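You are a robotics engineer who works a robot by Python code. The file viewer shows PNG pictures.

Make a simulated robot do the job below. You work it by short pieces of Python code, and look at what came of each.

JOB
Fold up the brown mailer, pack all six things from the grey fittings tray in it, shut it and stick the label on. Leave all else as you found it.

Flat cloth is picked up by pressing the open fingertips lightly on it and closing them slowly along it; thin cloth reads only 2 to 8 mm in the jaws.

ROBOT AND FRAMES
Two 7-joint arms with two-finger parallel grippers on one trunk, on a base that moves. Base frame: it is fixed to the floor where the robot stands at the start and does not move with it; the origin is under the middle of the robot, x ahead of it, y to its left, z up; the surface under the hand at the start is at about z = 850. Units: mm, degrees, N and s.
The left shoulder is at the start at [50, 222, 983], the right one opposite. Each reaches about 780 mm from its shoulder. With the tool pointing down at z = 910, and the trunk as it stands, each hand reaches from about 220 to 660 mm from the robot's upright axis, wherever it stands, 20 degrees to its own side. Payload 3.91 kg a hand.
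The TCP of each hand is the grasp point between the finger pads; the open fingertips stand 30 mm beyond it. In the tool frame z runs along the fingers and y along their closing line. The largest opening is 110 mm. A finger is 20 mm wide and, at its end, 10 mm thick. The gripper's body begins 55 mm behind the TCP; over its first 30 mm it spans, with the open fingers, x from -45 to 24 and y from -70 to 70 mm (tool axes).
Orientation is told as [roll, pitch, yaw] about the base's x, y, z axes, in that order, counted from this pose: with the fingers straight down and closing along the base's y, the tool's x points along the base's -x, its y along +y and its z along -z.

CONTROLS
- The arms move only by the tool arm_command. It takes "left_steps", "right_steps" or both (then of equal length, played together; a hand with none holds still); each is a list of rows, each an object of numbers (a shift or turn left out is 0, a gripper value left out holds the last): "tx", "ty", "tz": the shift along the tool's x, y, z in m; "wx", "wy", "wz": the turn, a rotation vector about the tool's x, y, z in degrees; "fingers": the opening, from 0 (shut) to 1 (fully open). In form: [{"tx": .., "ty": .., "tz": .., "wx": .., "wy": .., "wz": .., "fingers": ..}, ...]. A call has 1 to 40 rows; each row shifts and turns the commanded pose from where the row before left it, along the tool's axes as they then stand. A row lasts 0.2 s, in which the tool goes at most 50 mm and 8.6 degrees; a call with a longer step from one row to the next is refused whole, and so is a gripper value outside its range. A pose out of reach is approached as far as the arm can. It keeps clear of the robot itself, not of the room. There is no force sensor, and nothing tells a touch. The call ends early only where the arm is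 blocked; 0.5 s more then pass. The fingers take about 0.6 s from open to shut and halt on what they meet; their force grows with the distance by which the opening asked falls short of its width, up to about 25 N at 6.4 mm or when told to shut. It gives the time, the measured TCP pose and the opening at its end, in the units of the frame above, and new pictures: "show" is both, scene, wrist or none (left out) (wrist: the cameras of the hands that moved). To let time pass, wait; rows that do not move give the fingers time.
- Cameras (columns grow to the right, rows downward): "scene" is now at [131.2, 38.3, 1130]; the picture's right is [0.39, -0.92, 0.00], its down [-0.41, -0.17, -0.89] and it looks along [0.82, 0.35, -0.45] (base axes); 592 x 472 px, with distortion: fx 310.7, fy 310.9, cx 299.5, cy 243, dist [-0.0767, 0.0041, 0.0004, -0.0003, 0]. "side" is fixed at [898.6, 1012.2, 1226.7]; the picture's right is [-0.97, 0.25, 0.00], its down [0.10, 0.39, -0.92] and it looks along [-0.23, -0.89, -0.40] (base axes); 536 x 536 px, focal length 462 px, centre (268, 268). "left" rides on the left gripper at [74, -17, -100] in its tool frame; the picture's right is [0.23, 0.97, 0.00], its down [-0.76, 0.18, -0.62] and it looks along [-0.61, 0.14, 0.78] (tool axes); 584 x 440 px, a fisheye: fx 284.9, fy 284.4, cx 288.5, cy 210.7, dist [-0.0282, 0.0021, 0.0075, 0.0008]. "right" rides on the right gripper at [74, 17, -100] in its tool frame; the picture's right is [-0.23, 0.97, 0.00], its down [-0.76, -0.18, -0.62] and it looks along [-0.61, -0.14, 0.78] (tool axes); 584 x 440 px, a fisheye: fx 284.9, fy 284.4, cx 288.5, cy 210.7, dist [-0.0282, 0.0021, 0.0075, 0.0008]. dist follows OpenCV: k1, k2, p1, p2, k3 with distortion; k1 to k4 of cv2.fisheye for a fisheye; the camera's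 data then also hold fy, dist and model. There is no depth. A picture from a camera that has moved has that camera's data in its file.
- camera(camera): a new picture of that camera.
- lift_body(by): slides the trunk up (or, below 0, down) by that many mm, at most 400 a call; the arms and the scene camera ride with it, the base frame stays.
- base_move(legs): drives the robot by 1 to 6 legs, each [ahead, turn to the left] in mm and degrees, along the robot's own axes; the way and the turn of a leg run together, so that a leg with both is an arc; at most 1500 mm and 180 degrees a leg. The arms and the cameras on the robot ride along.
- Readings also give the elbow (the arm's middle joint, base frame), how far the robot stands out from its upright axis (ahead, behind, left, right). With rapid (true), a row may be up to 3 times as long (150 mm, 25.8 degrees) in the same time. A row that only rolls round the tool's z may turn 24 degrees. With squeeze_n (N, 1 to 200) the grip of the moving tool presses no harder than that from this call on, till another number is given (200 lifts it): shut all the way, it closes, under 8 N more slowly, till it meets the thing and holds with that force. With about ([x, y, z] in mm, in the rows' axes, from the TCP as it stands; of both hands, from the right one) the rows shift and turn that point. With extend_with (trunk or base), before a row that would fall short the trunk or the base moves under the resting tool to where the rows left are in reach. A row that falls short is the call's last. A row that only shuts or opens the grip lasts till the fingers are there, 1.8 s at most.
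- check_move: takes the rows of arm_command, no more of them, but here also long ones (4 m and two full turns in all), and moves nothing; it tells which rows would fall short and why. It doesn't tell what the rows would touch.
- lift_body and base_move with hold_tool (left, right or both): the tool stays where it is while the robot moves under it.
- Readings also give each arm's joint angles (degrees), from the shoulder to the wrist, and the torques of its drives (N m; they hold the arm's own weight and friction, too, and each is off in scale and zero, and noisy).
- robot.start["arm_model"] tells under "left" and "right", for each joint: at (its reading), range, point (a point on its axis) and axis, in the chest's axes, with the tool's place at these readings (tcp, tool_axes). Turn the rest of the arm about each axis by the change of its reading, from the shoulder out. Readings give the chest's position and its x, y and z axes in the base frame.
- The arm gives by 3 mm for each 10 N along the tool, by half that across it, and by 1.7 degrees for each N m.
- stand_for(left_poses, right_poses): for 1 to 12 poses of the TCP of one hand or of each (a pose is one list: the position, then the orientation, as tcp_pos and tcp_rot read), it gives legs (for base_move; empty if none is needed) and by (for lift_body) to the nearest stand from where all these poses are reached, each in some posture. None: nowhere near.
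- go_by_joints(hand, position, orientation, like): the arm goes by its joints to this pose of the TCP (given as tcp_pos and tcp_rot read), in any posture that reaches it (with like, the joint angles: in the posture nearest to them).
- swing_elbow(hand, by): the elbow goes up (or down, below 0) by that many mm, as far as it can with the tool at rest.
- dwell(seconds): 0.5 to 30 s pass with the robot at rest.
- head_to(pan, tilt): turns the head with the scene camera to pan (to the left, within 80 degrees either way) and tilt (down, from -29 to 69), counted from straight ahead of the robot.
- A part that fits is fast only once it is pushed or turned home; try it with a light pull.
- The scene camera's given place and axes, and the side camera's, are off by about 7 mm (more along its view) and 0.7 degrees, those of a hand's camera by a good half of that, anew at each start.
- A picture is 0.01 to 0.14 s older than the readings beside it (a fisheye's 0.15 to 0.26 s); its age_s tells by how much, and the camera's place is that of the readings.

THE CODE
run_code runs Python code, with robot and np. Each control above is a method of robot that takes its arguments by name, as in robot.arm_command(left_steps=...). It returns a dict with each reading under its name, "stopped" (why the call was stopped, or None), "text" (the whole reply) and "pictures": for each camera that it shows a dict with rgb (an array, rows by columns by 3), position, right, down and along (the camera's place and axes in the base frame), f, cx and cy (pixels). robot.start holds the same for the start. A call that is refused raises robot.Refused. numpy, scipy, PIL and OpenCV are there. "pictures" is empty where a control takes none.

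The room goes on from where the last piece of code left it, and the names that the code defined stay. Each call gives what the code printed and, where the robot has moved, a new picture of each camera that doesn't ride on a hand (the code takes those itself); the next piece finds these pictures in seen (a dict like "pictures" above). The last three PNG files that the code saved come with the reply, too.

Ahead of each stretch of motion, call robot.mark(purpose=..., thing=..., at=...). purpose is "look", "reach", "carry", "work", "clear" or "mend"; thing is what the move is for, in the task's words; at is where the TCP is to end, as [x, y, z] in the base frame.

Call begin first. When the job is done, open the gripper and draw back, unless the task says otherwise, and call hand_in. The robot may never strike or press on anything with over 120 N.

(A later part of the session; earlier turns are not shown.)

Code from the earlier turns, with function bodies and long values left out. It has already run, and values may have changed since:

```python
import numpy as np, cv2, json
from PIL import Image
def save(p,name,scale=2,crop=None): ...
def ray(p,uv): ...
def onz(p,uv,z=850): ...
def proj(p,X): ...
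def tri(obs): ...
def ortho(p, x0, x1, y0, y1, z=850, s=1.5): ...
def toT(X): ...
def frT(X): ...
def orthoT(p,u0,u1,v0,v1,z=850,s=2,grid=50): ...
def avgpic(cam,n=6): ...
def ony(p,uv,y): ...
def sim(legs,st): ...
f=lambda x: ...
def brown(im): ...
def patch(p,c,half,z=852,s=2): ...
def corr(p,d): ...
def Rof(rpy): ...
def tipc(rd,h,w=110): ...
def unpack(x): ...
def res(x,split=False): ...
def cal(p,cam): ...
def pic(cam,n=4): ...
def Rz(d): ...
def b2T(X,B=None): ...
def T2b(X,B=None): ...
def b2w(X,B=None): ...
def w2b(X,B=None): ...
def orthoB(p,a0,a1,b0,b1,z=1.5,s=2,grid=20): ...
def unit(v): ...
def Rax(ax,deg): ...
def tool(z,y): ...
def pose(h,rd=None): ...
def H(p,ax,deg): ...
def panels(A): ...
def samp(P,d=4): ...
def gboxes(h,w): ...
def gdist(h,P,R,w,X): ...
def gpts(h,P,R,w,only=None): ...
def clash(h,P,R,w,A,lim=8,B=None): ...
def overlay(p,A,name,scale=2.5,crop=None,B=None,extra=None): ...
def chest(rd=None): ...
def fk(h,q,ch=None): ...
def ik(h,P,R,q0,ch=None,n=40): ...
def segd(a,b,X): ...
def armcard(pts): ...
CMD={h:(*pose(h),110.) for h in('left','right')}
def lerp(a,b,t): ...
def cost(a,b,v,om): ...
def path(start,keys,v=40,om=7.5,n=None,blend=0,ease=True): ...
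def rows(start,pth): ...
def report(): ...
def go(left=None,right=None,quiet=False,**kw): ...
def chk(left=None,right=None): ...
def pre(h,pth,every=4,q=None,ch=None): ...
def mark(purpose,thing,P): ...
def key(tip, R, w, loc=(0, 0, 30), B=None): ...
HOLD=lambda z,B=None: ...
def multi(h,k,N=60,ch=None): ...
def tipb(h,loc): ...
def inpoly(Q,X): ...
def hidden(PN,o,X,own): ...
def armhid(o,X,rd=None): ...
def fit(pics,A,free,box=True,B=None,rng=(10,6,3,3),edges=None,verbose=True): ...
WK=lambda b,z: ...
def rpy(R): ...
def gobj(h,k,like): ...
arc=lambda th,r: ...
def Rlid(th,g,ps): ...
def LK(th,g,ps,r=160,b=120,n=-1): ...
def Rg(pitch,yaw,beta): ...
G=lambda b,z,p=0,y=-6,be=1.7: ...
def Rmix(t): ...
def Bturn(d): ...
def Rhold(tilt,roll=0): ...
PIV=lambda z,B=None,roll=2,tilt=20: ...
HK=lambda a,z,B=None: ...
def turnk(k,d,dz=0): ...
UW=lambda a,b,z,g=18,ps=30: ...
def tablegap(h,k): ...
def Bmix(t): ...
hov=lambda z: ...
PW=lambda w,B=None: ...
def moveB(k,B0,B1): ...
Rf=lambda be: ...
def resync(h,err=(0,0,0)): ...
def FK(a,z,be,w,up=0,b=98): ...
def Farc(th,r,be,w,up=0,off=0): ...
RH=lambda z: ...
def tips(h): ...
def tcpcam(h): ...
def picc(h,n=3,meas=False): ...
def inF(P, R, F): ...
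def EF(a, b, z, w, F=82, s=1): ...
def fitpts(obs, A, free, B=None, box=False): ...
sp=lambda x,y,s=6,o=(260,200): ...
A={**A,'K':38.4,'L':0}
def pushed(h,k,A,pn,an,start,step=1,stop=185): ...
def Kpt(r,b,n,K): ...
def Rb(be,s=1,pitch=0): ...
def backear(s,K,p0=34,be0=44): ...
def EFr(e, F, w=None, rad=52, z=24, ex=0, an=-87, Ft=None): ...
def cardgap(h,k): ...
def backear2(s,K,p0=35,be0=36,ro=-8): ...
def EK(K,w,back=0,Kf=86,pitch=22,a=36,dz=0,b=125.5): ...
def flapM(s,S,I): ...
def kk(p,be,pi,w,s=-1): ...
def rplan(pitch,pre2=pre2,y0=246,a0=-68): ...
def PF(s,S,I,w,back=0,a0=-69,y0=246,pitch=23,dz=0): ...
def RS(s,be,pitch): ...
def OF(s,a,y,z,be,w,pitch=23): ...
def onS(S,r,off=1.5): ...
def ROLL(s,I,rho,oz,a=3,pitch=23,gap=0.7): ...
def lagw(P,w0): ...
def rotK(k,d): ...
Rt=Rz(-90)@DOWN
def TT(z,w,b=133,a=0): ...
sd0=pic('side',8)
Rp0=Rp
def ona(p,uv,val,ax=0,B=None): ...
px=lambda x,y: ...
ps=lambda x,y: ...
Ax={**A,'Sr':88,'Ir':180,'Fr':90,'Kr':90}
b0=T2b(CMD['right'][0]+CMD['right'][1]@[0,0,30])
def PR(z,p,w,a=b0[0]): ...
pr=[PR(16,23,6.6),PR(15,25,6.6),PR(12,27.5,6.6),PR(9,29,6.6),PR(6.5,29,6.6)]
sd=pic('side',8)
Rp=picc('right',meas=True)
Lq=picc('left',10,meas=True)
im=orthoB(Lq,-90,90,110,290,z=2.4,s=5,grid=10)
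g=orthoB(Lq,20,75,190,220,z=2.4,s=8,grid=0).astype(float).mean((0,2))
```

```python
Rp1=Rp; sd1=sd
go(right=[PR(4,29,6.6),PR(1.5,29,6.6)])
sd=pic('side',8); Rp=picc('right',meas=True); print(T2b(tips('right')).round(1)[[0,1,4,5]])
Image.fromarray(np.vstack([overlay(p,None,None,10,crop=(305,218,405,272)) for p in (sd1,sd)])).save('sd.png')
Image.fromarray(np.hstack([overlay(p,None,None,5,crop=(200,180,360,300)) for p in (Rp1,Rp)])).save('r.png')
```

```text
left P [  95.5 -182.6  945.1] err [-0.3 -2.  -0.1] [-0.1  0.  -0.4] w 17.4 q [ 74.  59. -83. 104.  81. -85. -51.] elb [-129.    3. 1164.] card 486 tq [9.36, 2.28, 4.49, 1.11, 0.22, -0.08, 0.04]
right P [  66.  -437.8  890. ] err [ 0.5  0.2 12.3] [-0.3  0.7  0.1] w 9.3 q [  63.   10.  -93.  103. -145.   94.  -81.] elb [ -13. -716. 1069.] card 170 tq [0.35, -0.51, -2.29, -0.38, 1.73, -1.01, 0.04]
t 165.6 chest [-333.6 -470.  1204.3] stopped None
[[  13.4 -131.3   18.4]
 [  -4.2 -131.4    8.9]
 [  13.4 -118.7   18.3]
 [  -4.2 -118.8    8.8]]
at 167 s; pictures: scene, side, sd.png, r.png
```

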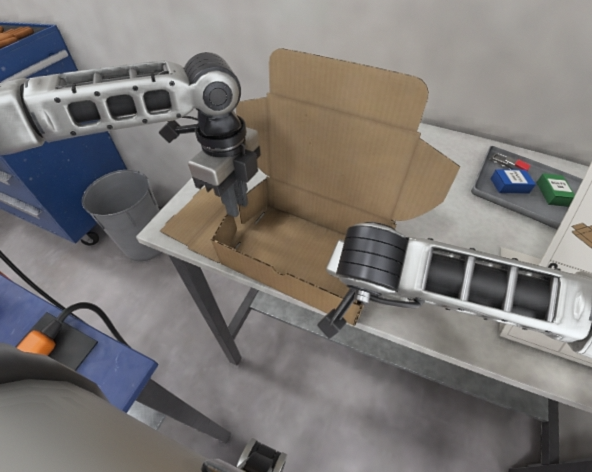

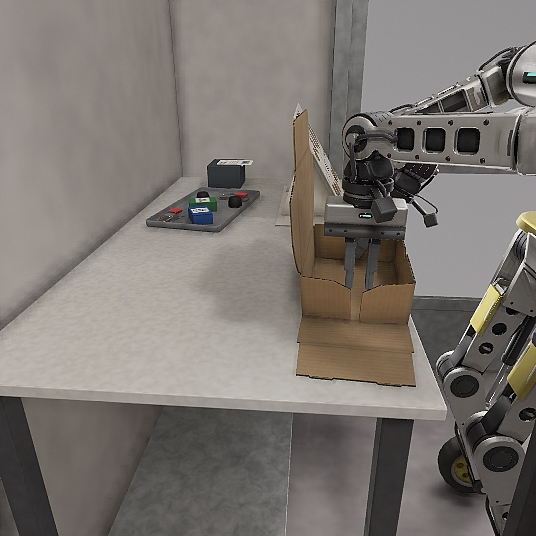

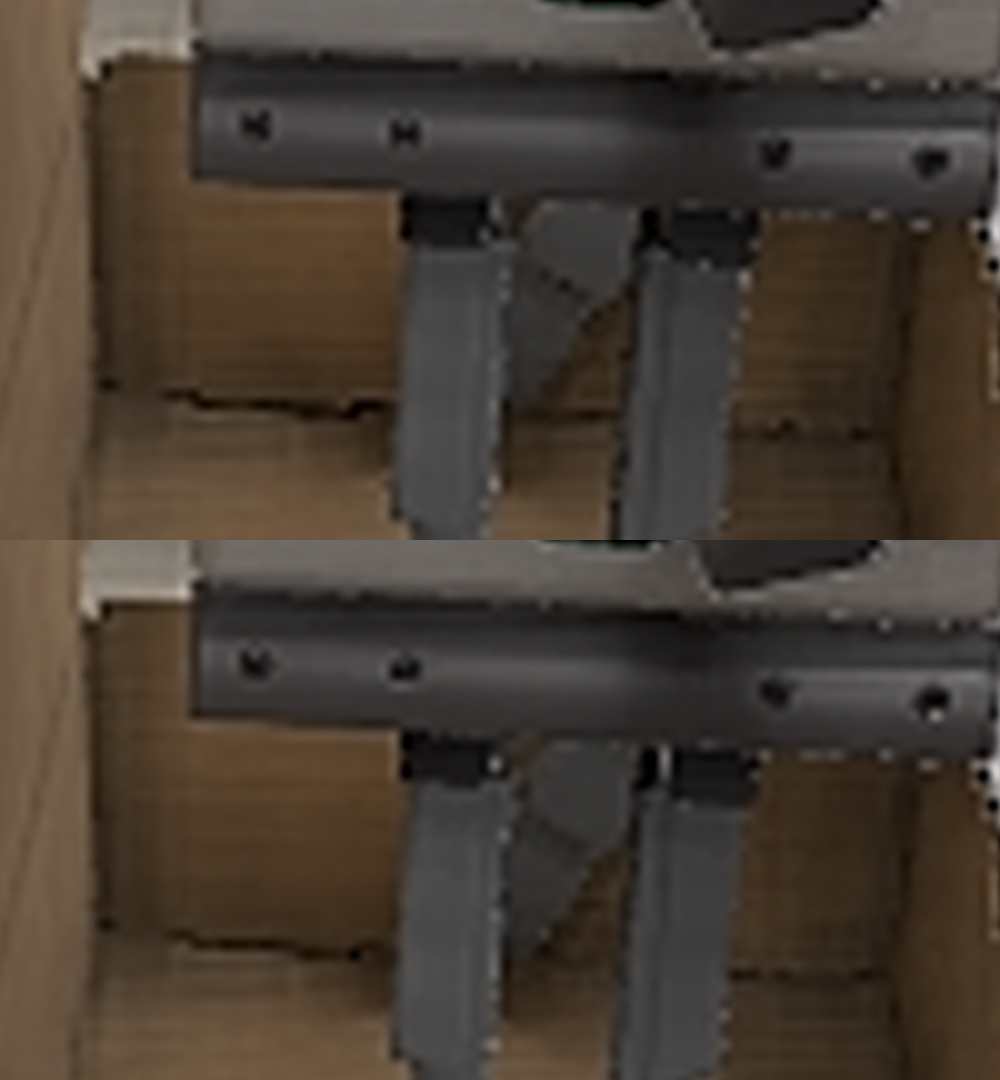

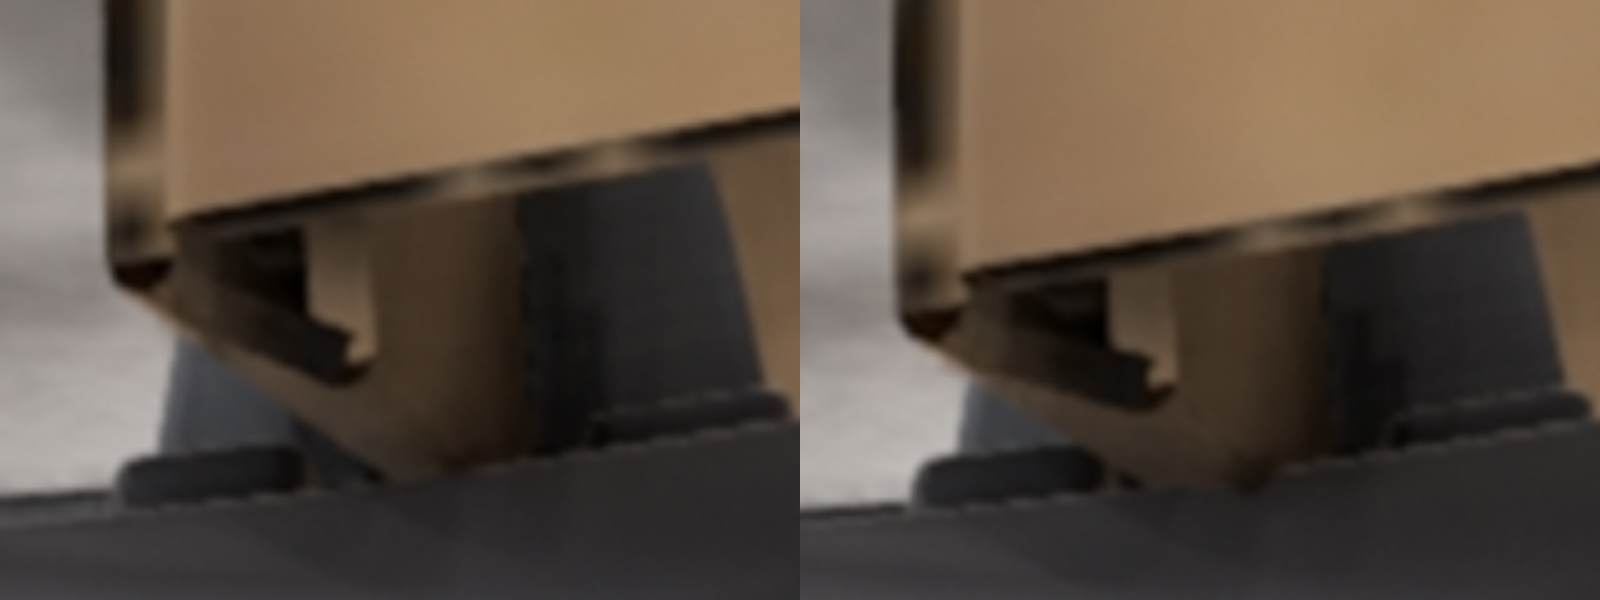

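```python
Rp1=Rp; sd1=sd
go(right=[PR(1.5,29,10.4),PR(1.0,29,10.4)])
sd=pic('side',8); Rp=picc('right',meas=True); print(T2b(tips('right')).round(1)[[0,1,4,5]])
Image.fromarray(np.vstack([overlay(p,None,None,10,crop=(305,218,405,272)) for p in (sd1,sd)])).save('sd.png')
Image.fromarray(np.hstack([overlay(p,None,None,5,crop=(200,180,360,300)) for p in (Rp1,Rp)])).save('r.png')
```

```text
left P [  95.5 -182.6  945.1] err [-0.3 -2.  -0.1] [-0.1  0.  -0.4] w 17.4 q [ 74.  59. -83. 104.  81. -85. -51.] elb [-129.    3. 1164.] card 486 tq [9.12, 2.69, 4.7, 1.02, 0.21, -0.02, -0.01]
right P [  65.9 -436.5  885.4] err [0.3 1.4 8.2] [-0.3  1.4 -0. ] w 10.5 q [  63.   10.  -93.  103. -145.   94.  -82.] elb [ -14. -716. 1066.] card 170 tq [2.95, -0.25, -0.84, 0.19, 0.93, -0.95, 0.04]
t 167.1 chest [-333.3 -470.  1204.1] stopped None
[[  12.9 -130.8   13.5]
 [  -4.8 -130.9    4.2]
 [  12.9 -117.    13.4]
 [  -4.8 -117.1    4.1]]
at 167 s; pictures: scene, side, sd.png, r.png
```

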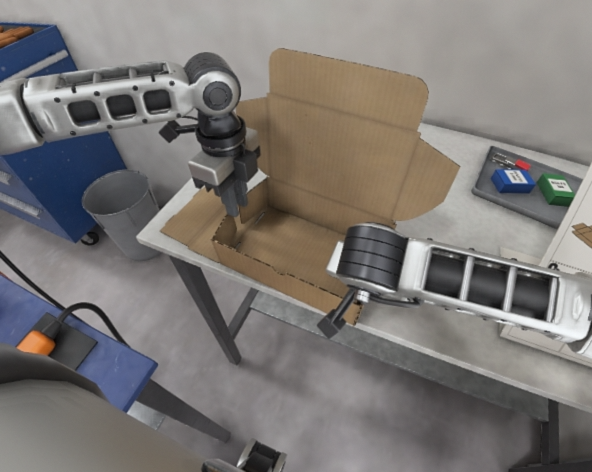

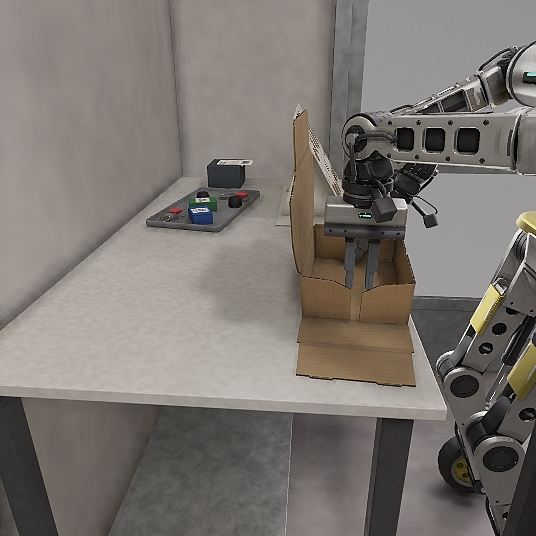

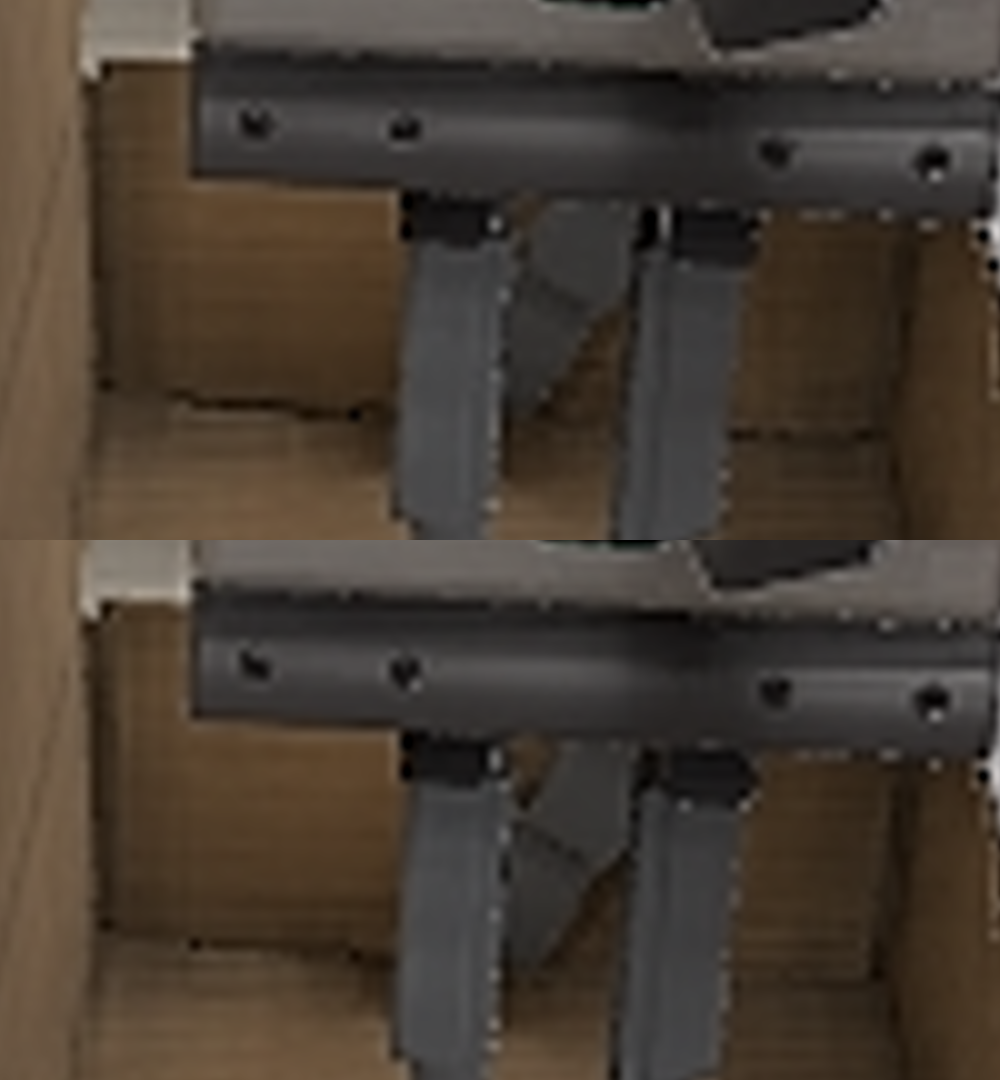

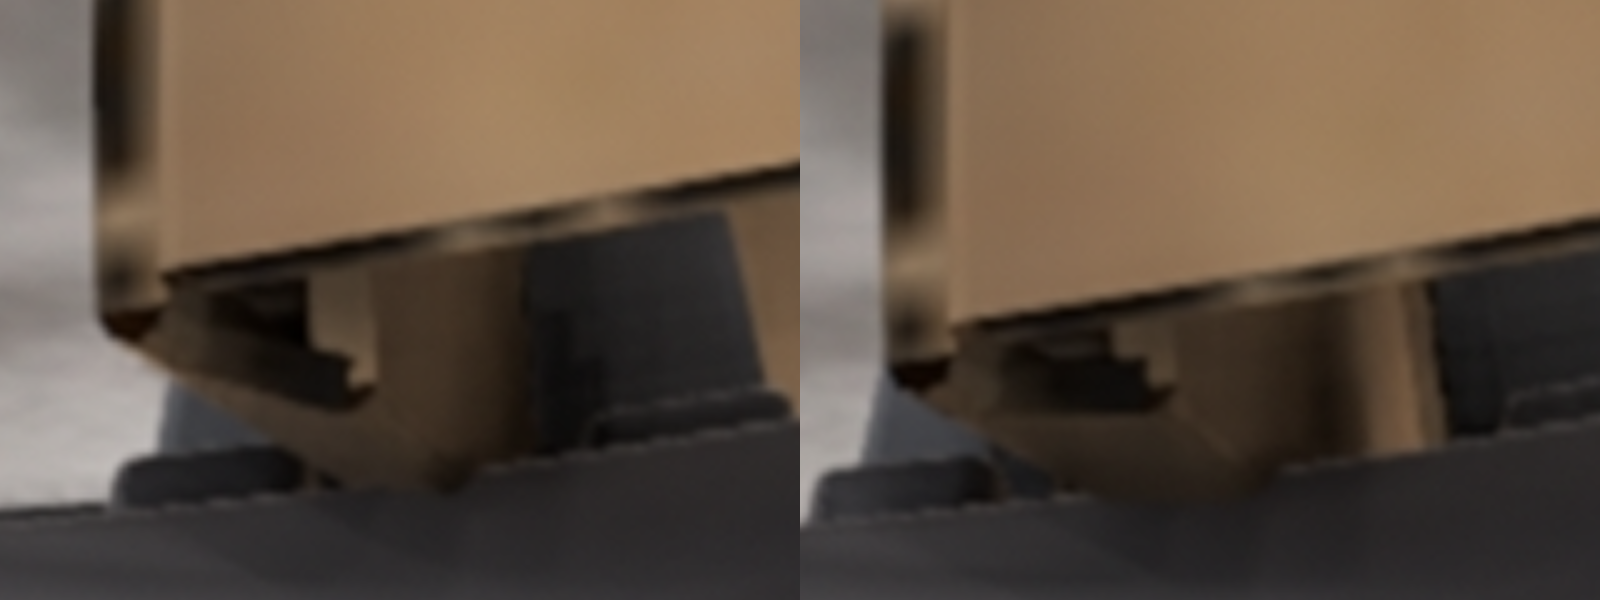

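```python
Rp1=Rp; sd1=sd
go(right=[PR(10,28,20),PR(20,25,20),PR(22,24,20)]); robot.dwell(0.5)
sd=pic('side',8); Rp=picc('right',meas=True); print(T2b(tips('right')).round(1)[[0,1,4,5]])
Image.fromarray(np.vstack([overlay(p,None,None,10,crop=(305,218,405,272)) for p in (sd0,sd)])).save('sd.png')
Image.fromarray(np.hstack([overlay(p,None,None,5,crop=(200,100,360,280)) for p in (Rp0,Rp)])).save('r.png')
```

```text
left P [  95.9 -182.   945. ] err [ 0.  -1.5 -0.2] [-0.1  0.1 -0.4] w 17.4 q [ 74.  59. -83. 104.  81. -85. -51.] elb [-129.    3. 1164.] card 487 tq [9.4, 2.09, 4.66, 0.7, 0.01, 0.13, -0.02]
right P [  69.  -437.   897.9] err [ 1.1  1.1 -1.5] [-0.9  0.4  0.1] w 19.7 q [  64.   10.  -90.  102. -139.   94.  -84.] elb [ -10. -716. 1076.] card 169 tq [11.39, -1.02, 6.12, 2.89, -0.28, -0.01, 0.07]
t 168.8 chest [-332.3 -469.3 1205. ] stopped None
Traceback (most recent call last):
  File "code105", line 2, in <module>
    go(right=[PR(10,28,20),PR(20,25,20),PR(22,24,20)]); robot.dwell(0.5)
                                                        ~~~~~~~~~~~^^^^^
TypeError: Robot.__getattr__.<locals>.call() takes 0 positional arguments but 1 was given
at 169 s; pictures: scene, side
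```

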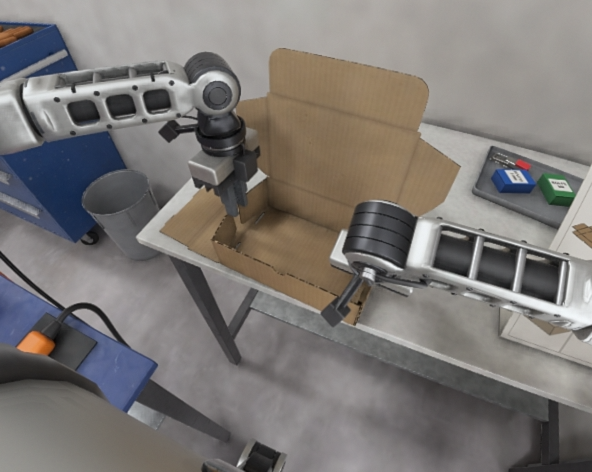

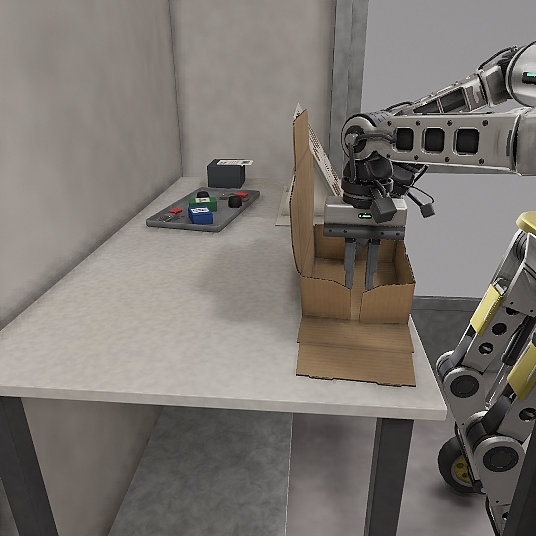

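```python
sd=pic('side',8); Rp=picc('right',meas=True); print(T2b(tips('right')).round(1)[[0,1,4,5]])
Image.fromarray(np.vstack([overlay(p,None,None,10,crop=(305,218,405,272)) for p in (sd0,sd)])).save('sd.png')
Image.fromarray(np.hstack([overlay(p,None,None,5,crop=(200,100,360,280)) for p in (Rp0,Rp)])).save('r.png')
```

```text
[[  14.6 -135.8   24.6]
 [  -3.8 -136.    16.6]
 [  14.5 -112.8   24.3]
 [  -3.8 -113.    16.2]]
at 169 s; pictures: sd.png, r.png
```

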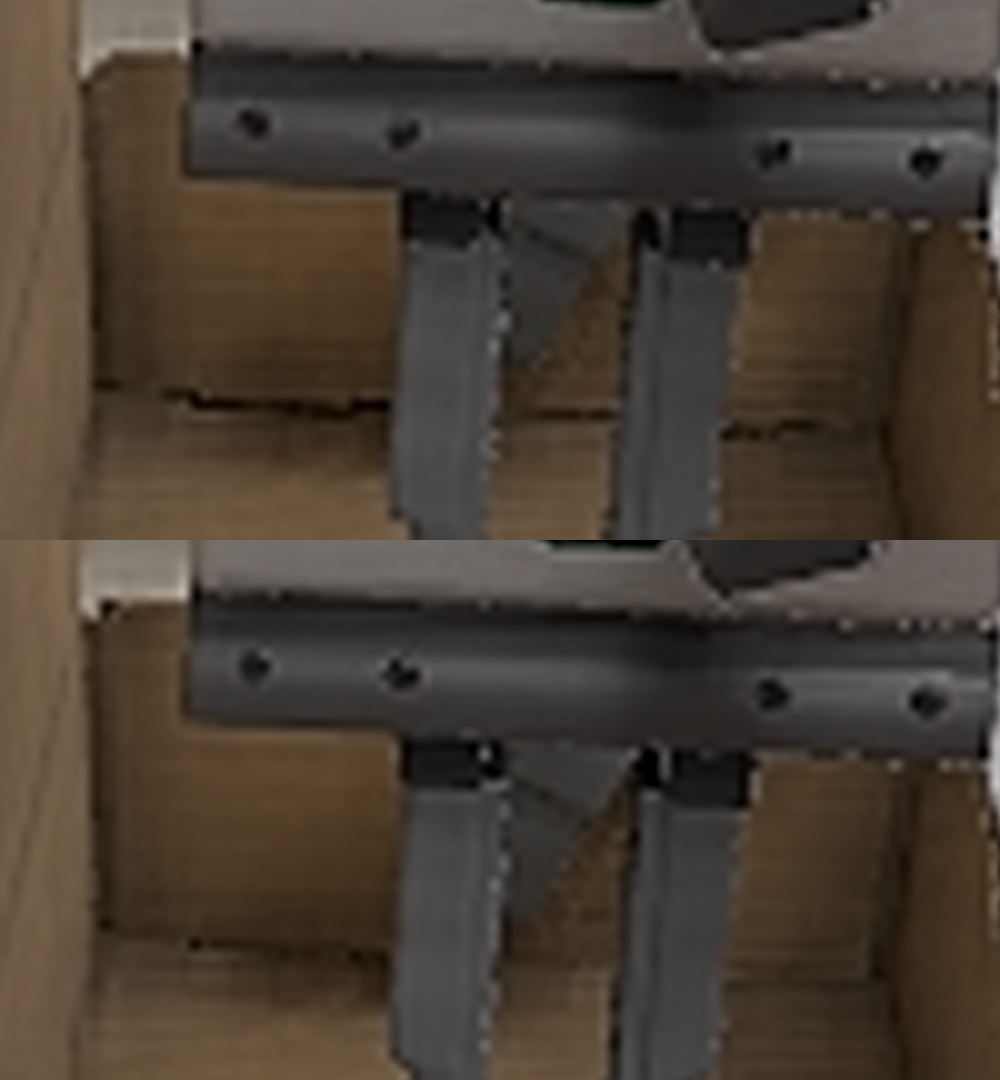

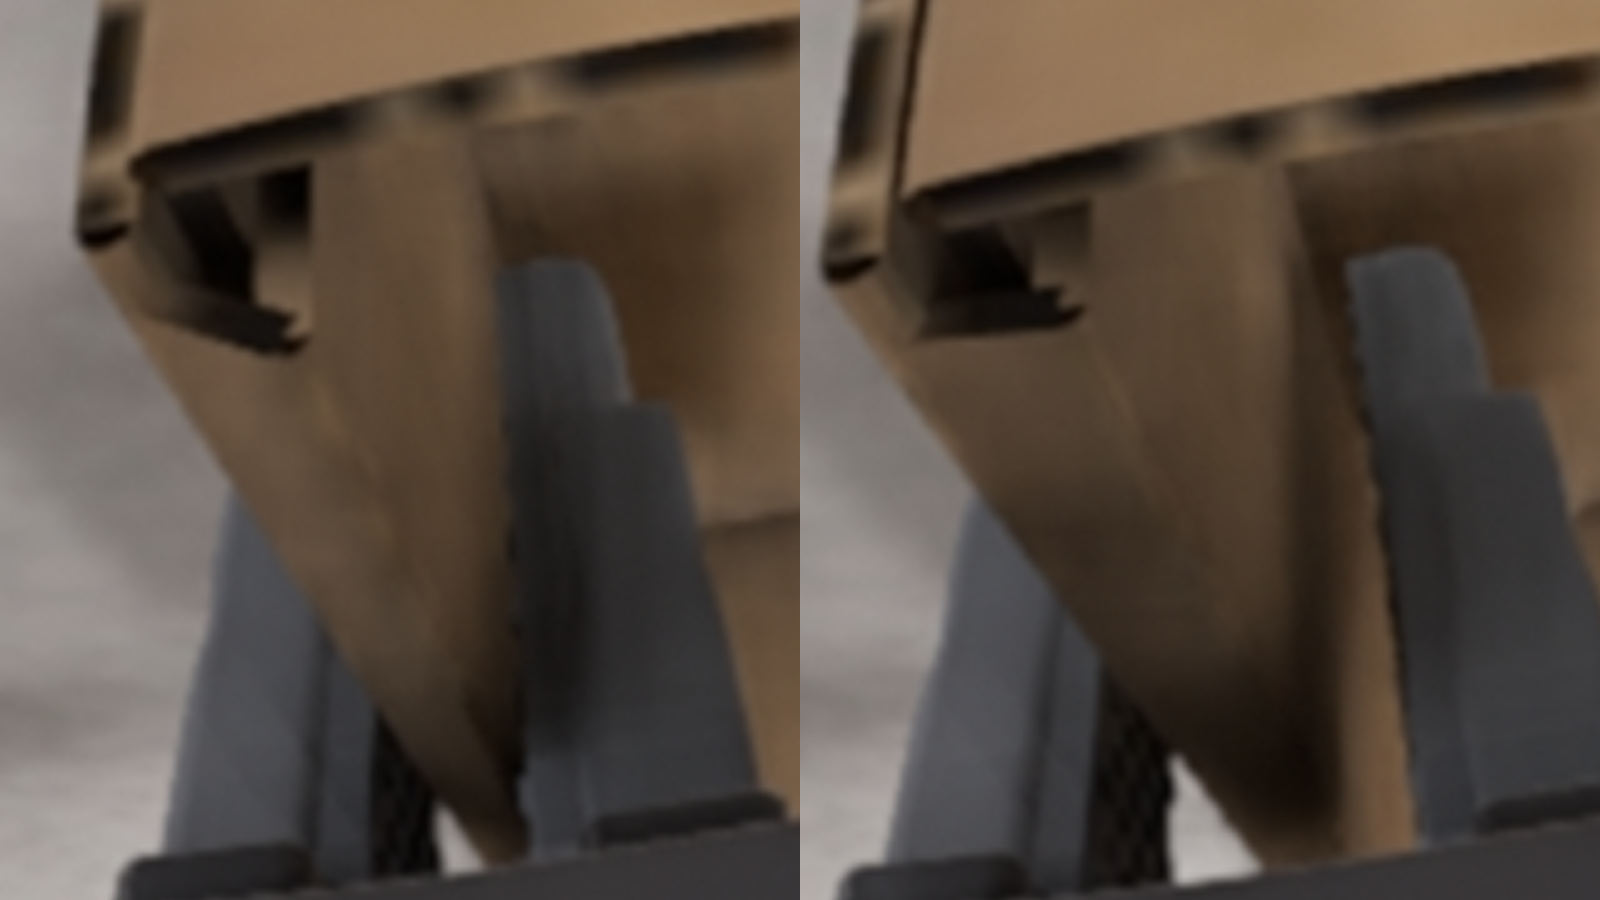

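```python
S=pic('scene')
A.update(Sr=90,Ir=180,Fr=90,Kr=90,F=87.6,K=85.4,Sl=0,Il=0,Kl=82,Fl=80)
a_,b_=fit([S,sd],A,['F','K'],rng=(3,2,2)); BOX0=list(b_); BOX=list(b_)
eR=np.array([0.7,1.0,-1.0])   # measured minus commanded, free air
def off(k,e): return (k[0]-e,k[1],k[2])
gR=off(key((3,-125.2,20.5),Rhold(24),0),eR); print((gR[0]-CMD['right'][0]).round(1))
BOX1=[130,-350,-1.0]
def tilt(k,t,B):
    h=b2T(np.array([0,-129.3,0.]),B); M=Rax(Rz(B[2])@np.array([1.,0,0]),t); return (h+M@(k[0]-h),M@k[1],k[2])
g1=moveB(gR,BOX0,BOX1); g1t=tilt(g1,6.3,BOX1)
def LC(y,z,be,w,a=3,pitch=23,s=1): return key((a,s*y,z),RS(s,be,pitch),w,(0,-s*(w/2+10.5),30))
l0=key((0,134,100),Rt,18)
BOX=list(BOX1)
l1=key((-25,235,125),lerp((0,Rt,0),(0,RS(1,55,23),0),.5)[1],8); l2=LC(308,52,55,0); l3=LC(290,27,55,0)
pl=path(CMD['left'],[l0,l1,l2,l3],blend=1,v=35,om=8)
pr=[gR,gR,gR]; pl=[CMD['left']]*2+pl
pr+=[gR]+path(gR,[(g1[0]+[0,0,.5],g1[1],0),g1t],blend=1,n=9)
sw=[LC(270,25,55,0)]+[LC(*onS(Sx,136,o),55,w) for Sx,o,w in((18,3,0),(32,2,0),(47,2.5,10),(62,3,28),(76,3.5,46),(88,4,58))]+[LC(112,134,55,60),LC(97,124,55,60)]
p2=path(l3,sw,v=20,om=6,ease=False)
print(len(pl),len(pr),len(p2),chk(left=pl+p2,right=pr))
for i,k in enumerate(pl): print(i,T2b(k[0]).round(),tablegap('left',k),clash('left',*k,A,12,B=BOX0 if i<6 else BOX1))
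e=0;e2=0
for i,k in enumerate(p2):
    e=min(90,pushed('left',k,A,'Il','Sl',e,stop=90))
    if e>=90: e2=pushed('left',k,{**A,'Sl':90},'Il','Il',e2)
    print(i,T2b(k[0]).round(),round(k[2]),tablegap('left',k),e,e2,clash('left',*k,{**A,'Sl':e,'Il':e2},8))
pre('left',pl+p2,3); pre('right',pr)
BOX=list(BOX0)
```

```text
fit box [  85.4 -313.5   -4.3] {'F': np.float64(87.7), 'K': np.float64(85.5)} n [143, 231] med 0.49
[-1.7 -0.5 -0.5]
19 13 12 every row is in reach
0 [-37. 169.  95.] 65.2 ['Fl/tip-:1', 'Kl/tip+:0']
1 [-37. 169.  95.] 65.2 ['Fl/tip-:1', 'Kl/tip+:0']
2 [-37. 169. 113.] 82.6 []
3 [-36. 178. 127.] 95.9 []
4 [-35. 189. 134.] 102.2 []
5 [-33. 200. 138.] 104.4 ['Wl/body:10']
6 [-31. 210. 140.] 106.4 []
7 [-30. 221. 143.] 108.5 []
8 [-28. 232. 145.] 109.7 []
9 [-26. 244. 140.] 104.7 []
10 [-24. 255. 135.] 100.0 []
11 [-22. 267. 130.] 95.6 []
12 [-20. 278. 121.] 87.4 []
13 [-17. 290. 108.] 75.6 []
14 [-15. 303.  96.] 64.0 []
15 [-13. 315.  83.] 52.6 []
16 [-11. 324.  67.] 38.1 []
17 [ -9. 329.  48.] 21.3 []
18 [ -9. 319.  34.] 7.1 []
0 [ -9. 300.  32.] 0 5.3 0 0 ['Il/tip+:4']
1 [ -9. 288.  46.] 0 12.6 0 0 []
2 [ -9. 280.  62.] 0 25.9 0 0 []
3 [ -9. 273.  79.] 0 42.7 0 0 []
4 [ -9. 261.  93.] 6 57.1 0 0 []
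5 [ -9. 248. 106.] 15 69.4 0 0 []
6 [ -9. 232. 115.] 28 76.8 0 0 []
7 [ -9. 213. 119.] 41 75.3 0 0 []
8 [ -9. 195. 120.] 51 72.2 0 0 []
9 [ -9. 177. 119.] 58 68.4 0 0 []
10 [ -9. 158. 117.] 60 65.1 0 0 []
11 [ -9. 143. 107.] 60 55.0 0 0 ['Fl/tip+:2', 'Kl/tip+:6']
0 [  96. -181.  945.] q [ 75.  59. -84. 104.  81. -85. -51.] e 0.0 elb [-126.    2. 1162.] card 487
3 [  97. -172.  977.] q [ 78.  61. -82. 102.  87. -88. -49.] e 0.0 elb [-132.    8. 1175.] card 508
6 [ 102. -139.  990.] q [ 77.  66. -79.  93. 101. -86. -44.] e 0.0 elb [-153.   19. 1178.] card 580
9 [ 108. -106.  990.] q [ 73.  69. -77.  83. 114. -83. -39.] e 0.0 elb [-171.   27. 1174.] card 626
12 [115. -71. 971.] q [ 65.  71. -74.  72. 127. -79. -36.] e 0.0 elb [-184.   31. 1162.] card 626
15 [123. -35. 933.] q [ 49.  69. -62.  60. 138. -76. -32.] e 0.0 elb [-191.   27. 1131.] card 626
18 [127. -31. 884.] q [ 34.  63. -47.  53. 139. -72. -29.] e 0.0 elb [-195.   13. 1089.] card 626
21 [126. -70. 912.] q [ 28.  67. -39.  69. 135. -65. -19.] e 0.0 elb [-217.   23. 1097.] card 626
24 [ 126. -102.  956.] q [ 25.  71. -35.  81. 133. -61.  -9.] e 0.0 elb [-229.   32. 1113.] card 626
27 [ 125. -155.  970.] q [ 26.  71. -36.  92. 128. -53.   0.] e 0.0 elb [-229.   32. 1116.] card 626
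30 [ 124. -207.  957.] q [ 28.  68. -41.  99. 121. -46.   7.] e 0.0 elb [-219.   26. 1103.] card 603
0 [  66. -439.  899.] q [  66.   11.  -92.  103. -138.   93.  -82.] e 0.1 elb [  -8. -721. 1084.] card 171
4 [  71. -442.  899.] q [  72.   11.  -97.  103. -134.   88.  -79.] e 0.0 elb [   2. -723. 1109.] card 173
8 [ 107. -468.  899.] q [  75.   16.  -99.  101. -131.   81.  -86.] e 0.0 elb [   3. -749. 1127.] card 164
12 [ 118. -481.  899.] q [  76.   22. -100.  103. -131.   72.  -86.] e 0.0 elb [  -2. -778. 1134.] card 157
at 169 s; pictures: scene, side
```

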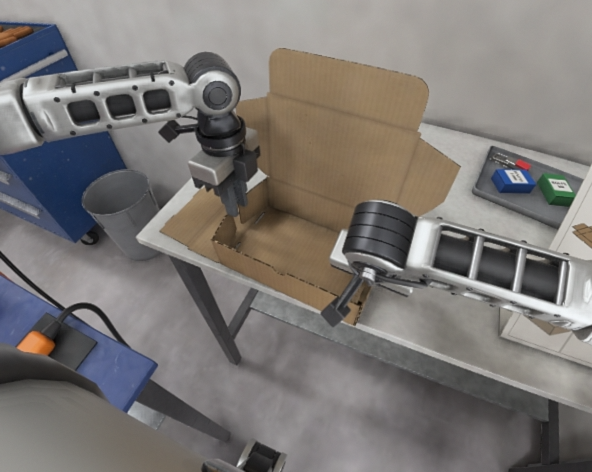

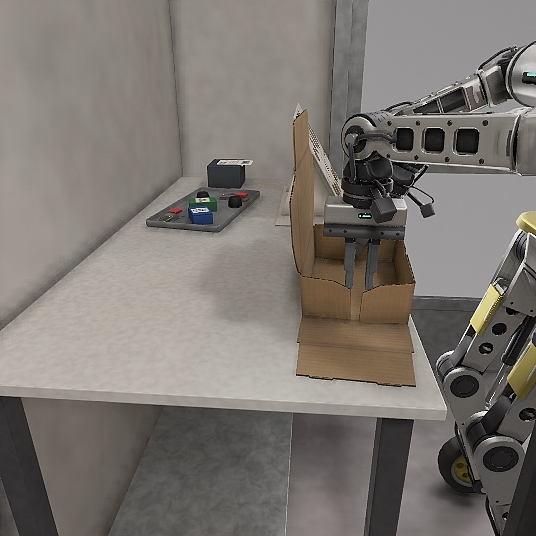

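```python
mark('carry','mailer, moved in from the table edge and tipped for the left flap',pr[-1][0])
go(left=pl,right=pr)
S=pic('scene'); sd=pic('side'); Lp=picc('left',meas=True)
BOX=list(BOX1)
h=np.array([0,-129.3,0.]); M=Rax((1,0,0),6.3)
Q=np.vstack([panels(A)[n] for n in('Il','Sl','F')]); X=b2T((Q-h)@M.T+h)
overlay(S,None,'s.png',2,extra=X); overlay(sd,None,'sd.png',3,crop=(200,100,500,440),extra=X); overlay(Lp,None,'l.png',2,extra=X)
print(T2b(tips('left')).round(1))
```

```text
left P [127.6 -31.3 882.4] err [ 0.7 -0.1 -1.8] [-0.1 -0.1 -0.2] w 0.0 q [ 44.  65. -66.  52. 150. -70. -34.] elb [-186.   19. 1111.] card 626 tq [9.27, 12.63, 4.38, 0.85, 0.94, -0.12, -0.02]
right P [ 118.2 -480.9  899.6] err [0.3 0.5 0.7] [-1.2  0.3  0.2] w 9.4 q [  65.   22.  -88.  102. -137.   81.  -94.] elb [ -18. -778. 1088.] card 154 tq [11.26, 0.12, 5.36, 1.95, -0.19, -0.29, 0.18]
t 173.0 chest [-332.2 -469.2 1205.4] stopped None
[[ 12.9 298.1  20.2]
 [ -5.5 291.8  15.7]
 [ -5.6 286.6  23.1]
 [ 12.9 293.   27.6]
 [ 12.9 300.   17.5]
 [ -5.5 293.7  13. ]
 [ -5.5 298.8   5.6]
 [ 12.9 305.2  10.1]]
at 173 s; pictures: scene, side, s.png, sd.png, l.png
```

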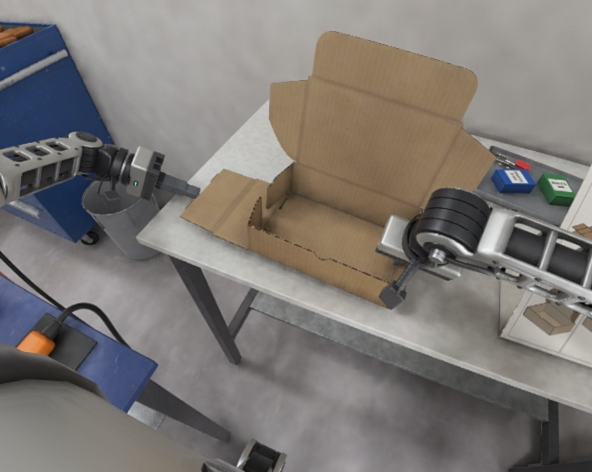

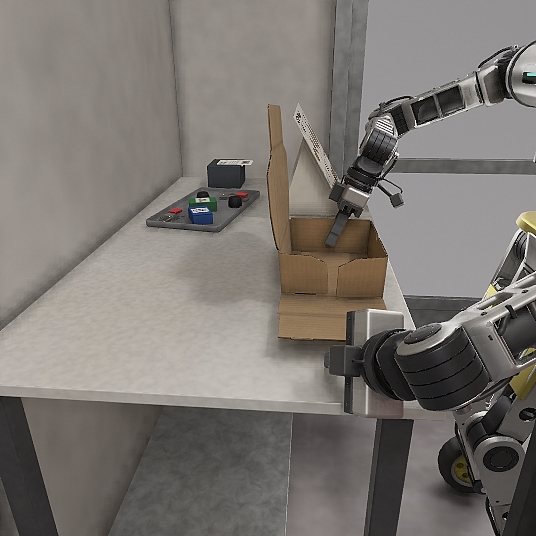

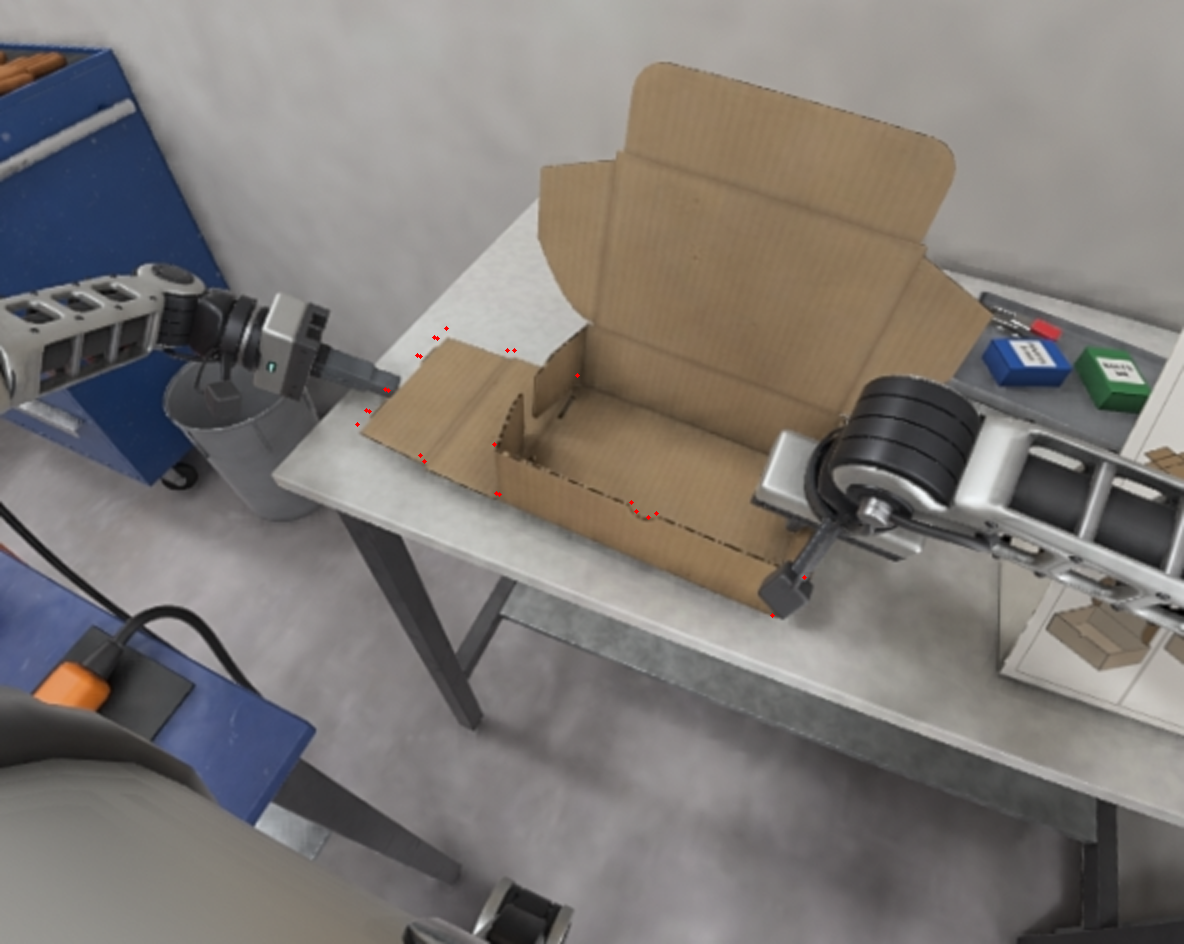

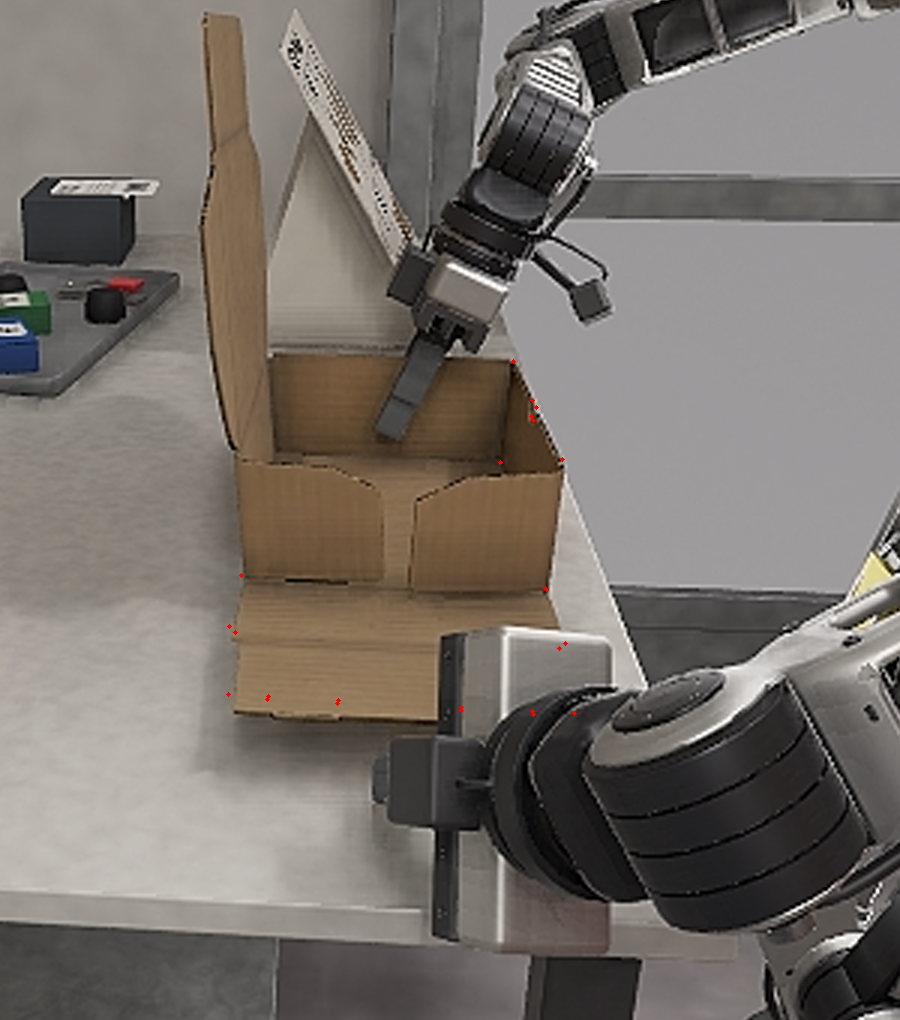

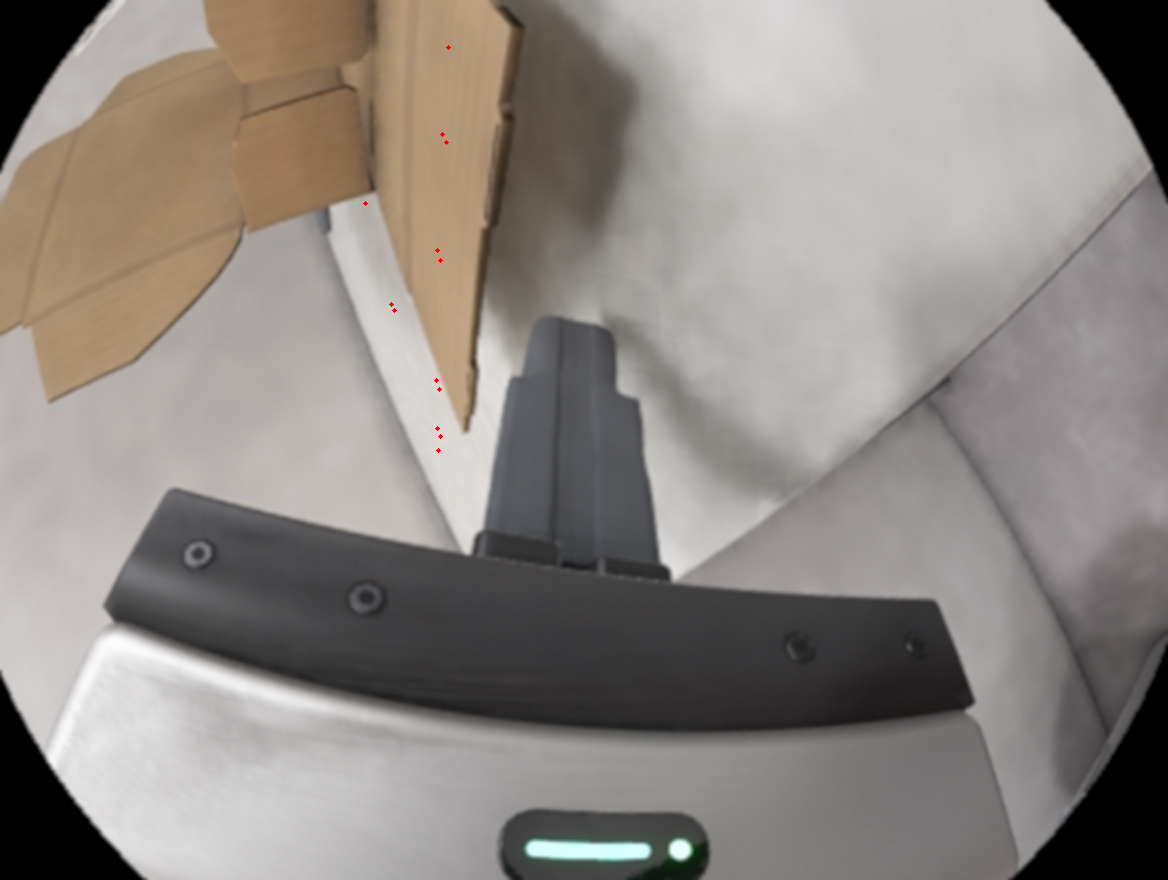

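```python
Xc,res=tri([(sd,np.array([277.5,337.2])),(Lp,np.array([233.2,215.2])),(S,np.array([222.8,168.6]))]); print(w2b(Xc).round(1),res)
Xc,res=tri([(Lp,np.array([260.5,12.5])),(S,np.array([180.6,216.3]))]); print(w2b(Xc).round(1),res)
Xc,res=tri([(sd,np.array([382,297.3])),(S,np.array([249.5,248]))]); print(w2b(Xc).round(1),res)
```

```text
[ 72.8 276.1  34.9] [array([0.4, 0.6]), array([-1.5,  1.5]), array([0.4, 0.3])]
[-77.2 275.3  33. ] [array([-2.2,  2.6]), array([-0.2,  0.6])]
[-83.5 123.4  25.9] [array([-0.3, -0.2]), array([-0.2,  0.2])]
at 173 s; pictures: none, as the robot has not moved
```

```python
BOX=[128.3,-352,-0.6]
eL=np.array([0.3,-0.7,-1.7])
sw=[LC(261,24.5,55,0)]+[LC(*onS(Sx,134,o),55,w) for Sx,o,w in((18,3,0),(32,2,0),(47,2.5,10),(62,3,28),(76,3.5,46),(88,4,58))]+[LC(113,133,55,60),LC(100,125,55,60)]
sw=[off(k,eL) for k in sw]
p2=[CMD['left']]+path(CMD['left'],sw,v=18,om=6,ease=False)
gf=(g1[0]+[0,0,-1.5],g1[1],0.)
pr=[tilt(g1,7.7,BOX1)]*4+[tilt(g1,t,BOX1) for t in (6,3.5,1.2)]+[gf]
print(len(p2),chk(left=p2,right=pr),min(tablegap('left',k) for k in p2))
mark('work','left side wall of the mailer, swung up and rolled in',p2[-1][0]); go(left=p2,right=pr)
S=pic('scene'); sd=pic('side'); Lp=picc('left',meas=True)
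a_,b_=fit([S,sd,Lp],{**A,'Sl':91,'Il':33,'Fl':90,'Kl':90},['Sl','Il','F','K'],rng=(8,5,3,2))
print(T2b(tips('left'),b_).round(1))
overlay(S,a_,'s.png',3,crop=(120,30,520,330),B=b_); overlay(sd,a_,'sd.png',3,crop=(200,100,500,440),B=b_); overlay(Lp,None,'l.png',2)
```

```text
14 every row is in reach 6.7
left P [ 120.  -204.7  956.3] err [-0.8  0.7 -3.1] [-0.  -0.3  0. ] w 61.9 q [ 44.  74. -62. 100. 132. -39.   1.] elb [-211.   35. 1135.] card 605 tq [8.29, 6.04, 5.59, 2.55, 0.94, -0.13, -0.05]
right P [ 118.  -477.1  898. ] err [ 0.  -1.   0.6] [-0.5  0.1 -0. ] w 9.4 q [  67.   17.  -89.  100. -136.   86.  -94.] elb [  -8. -757. 1092.] card 155 tq [9.55, -0.31, 4.22, 1.57, 0.18, -0.51, 0.05]
t 176.3 chest [-332.3 -470.1 1203.5] stopped None
fit box [ 128.3 -349.5   -1.6] {'Sl': np.float64(92.8), 'Il': np.float64(32.1), 'F': np.float64(85.4), 'K': np.float64(85.2)} n [178, 144, 72] med 0.59
[[  9.2 106.8 119.5]
 [ -9.1 100.  114.9]
 [ -9.   94.9 122.3]
 [  9.2 101.6 126.9]
 [  8.8 144.2  66.1]
 [ -9.5 137.4  61.5]
 [ -9.5 142.6  54.2]
 [  8.7 149.3  58.7]]
at 176 s; pictures: scene, side, s.png, sd.png, l.png
```

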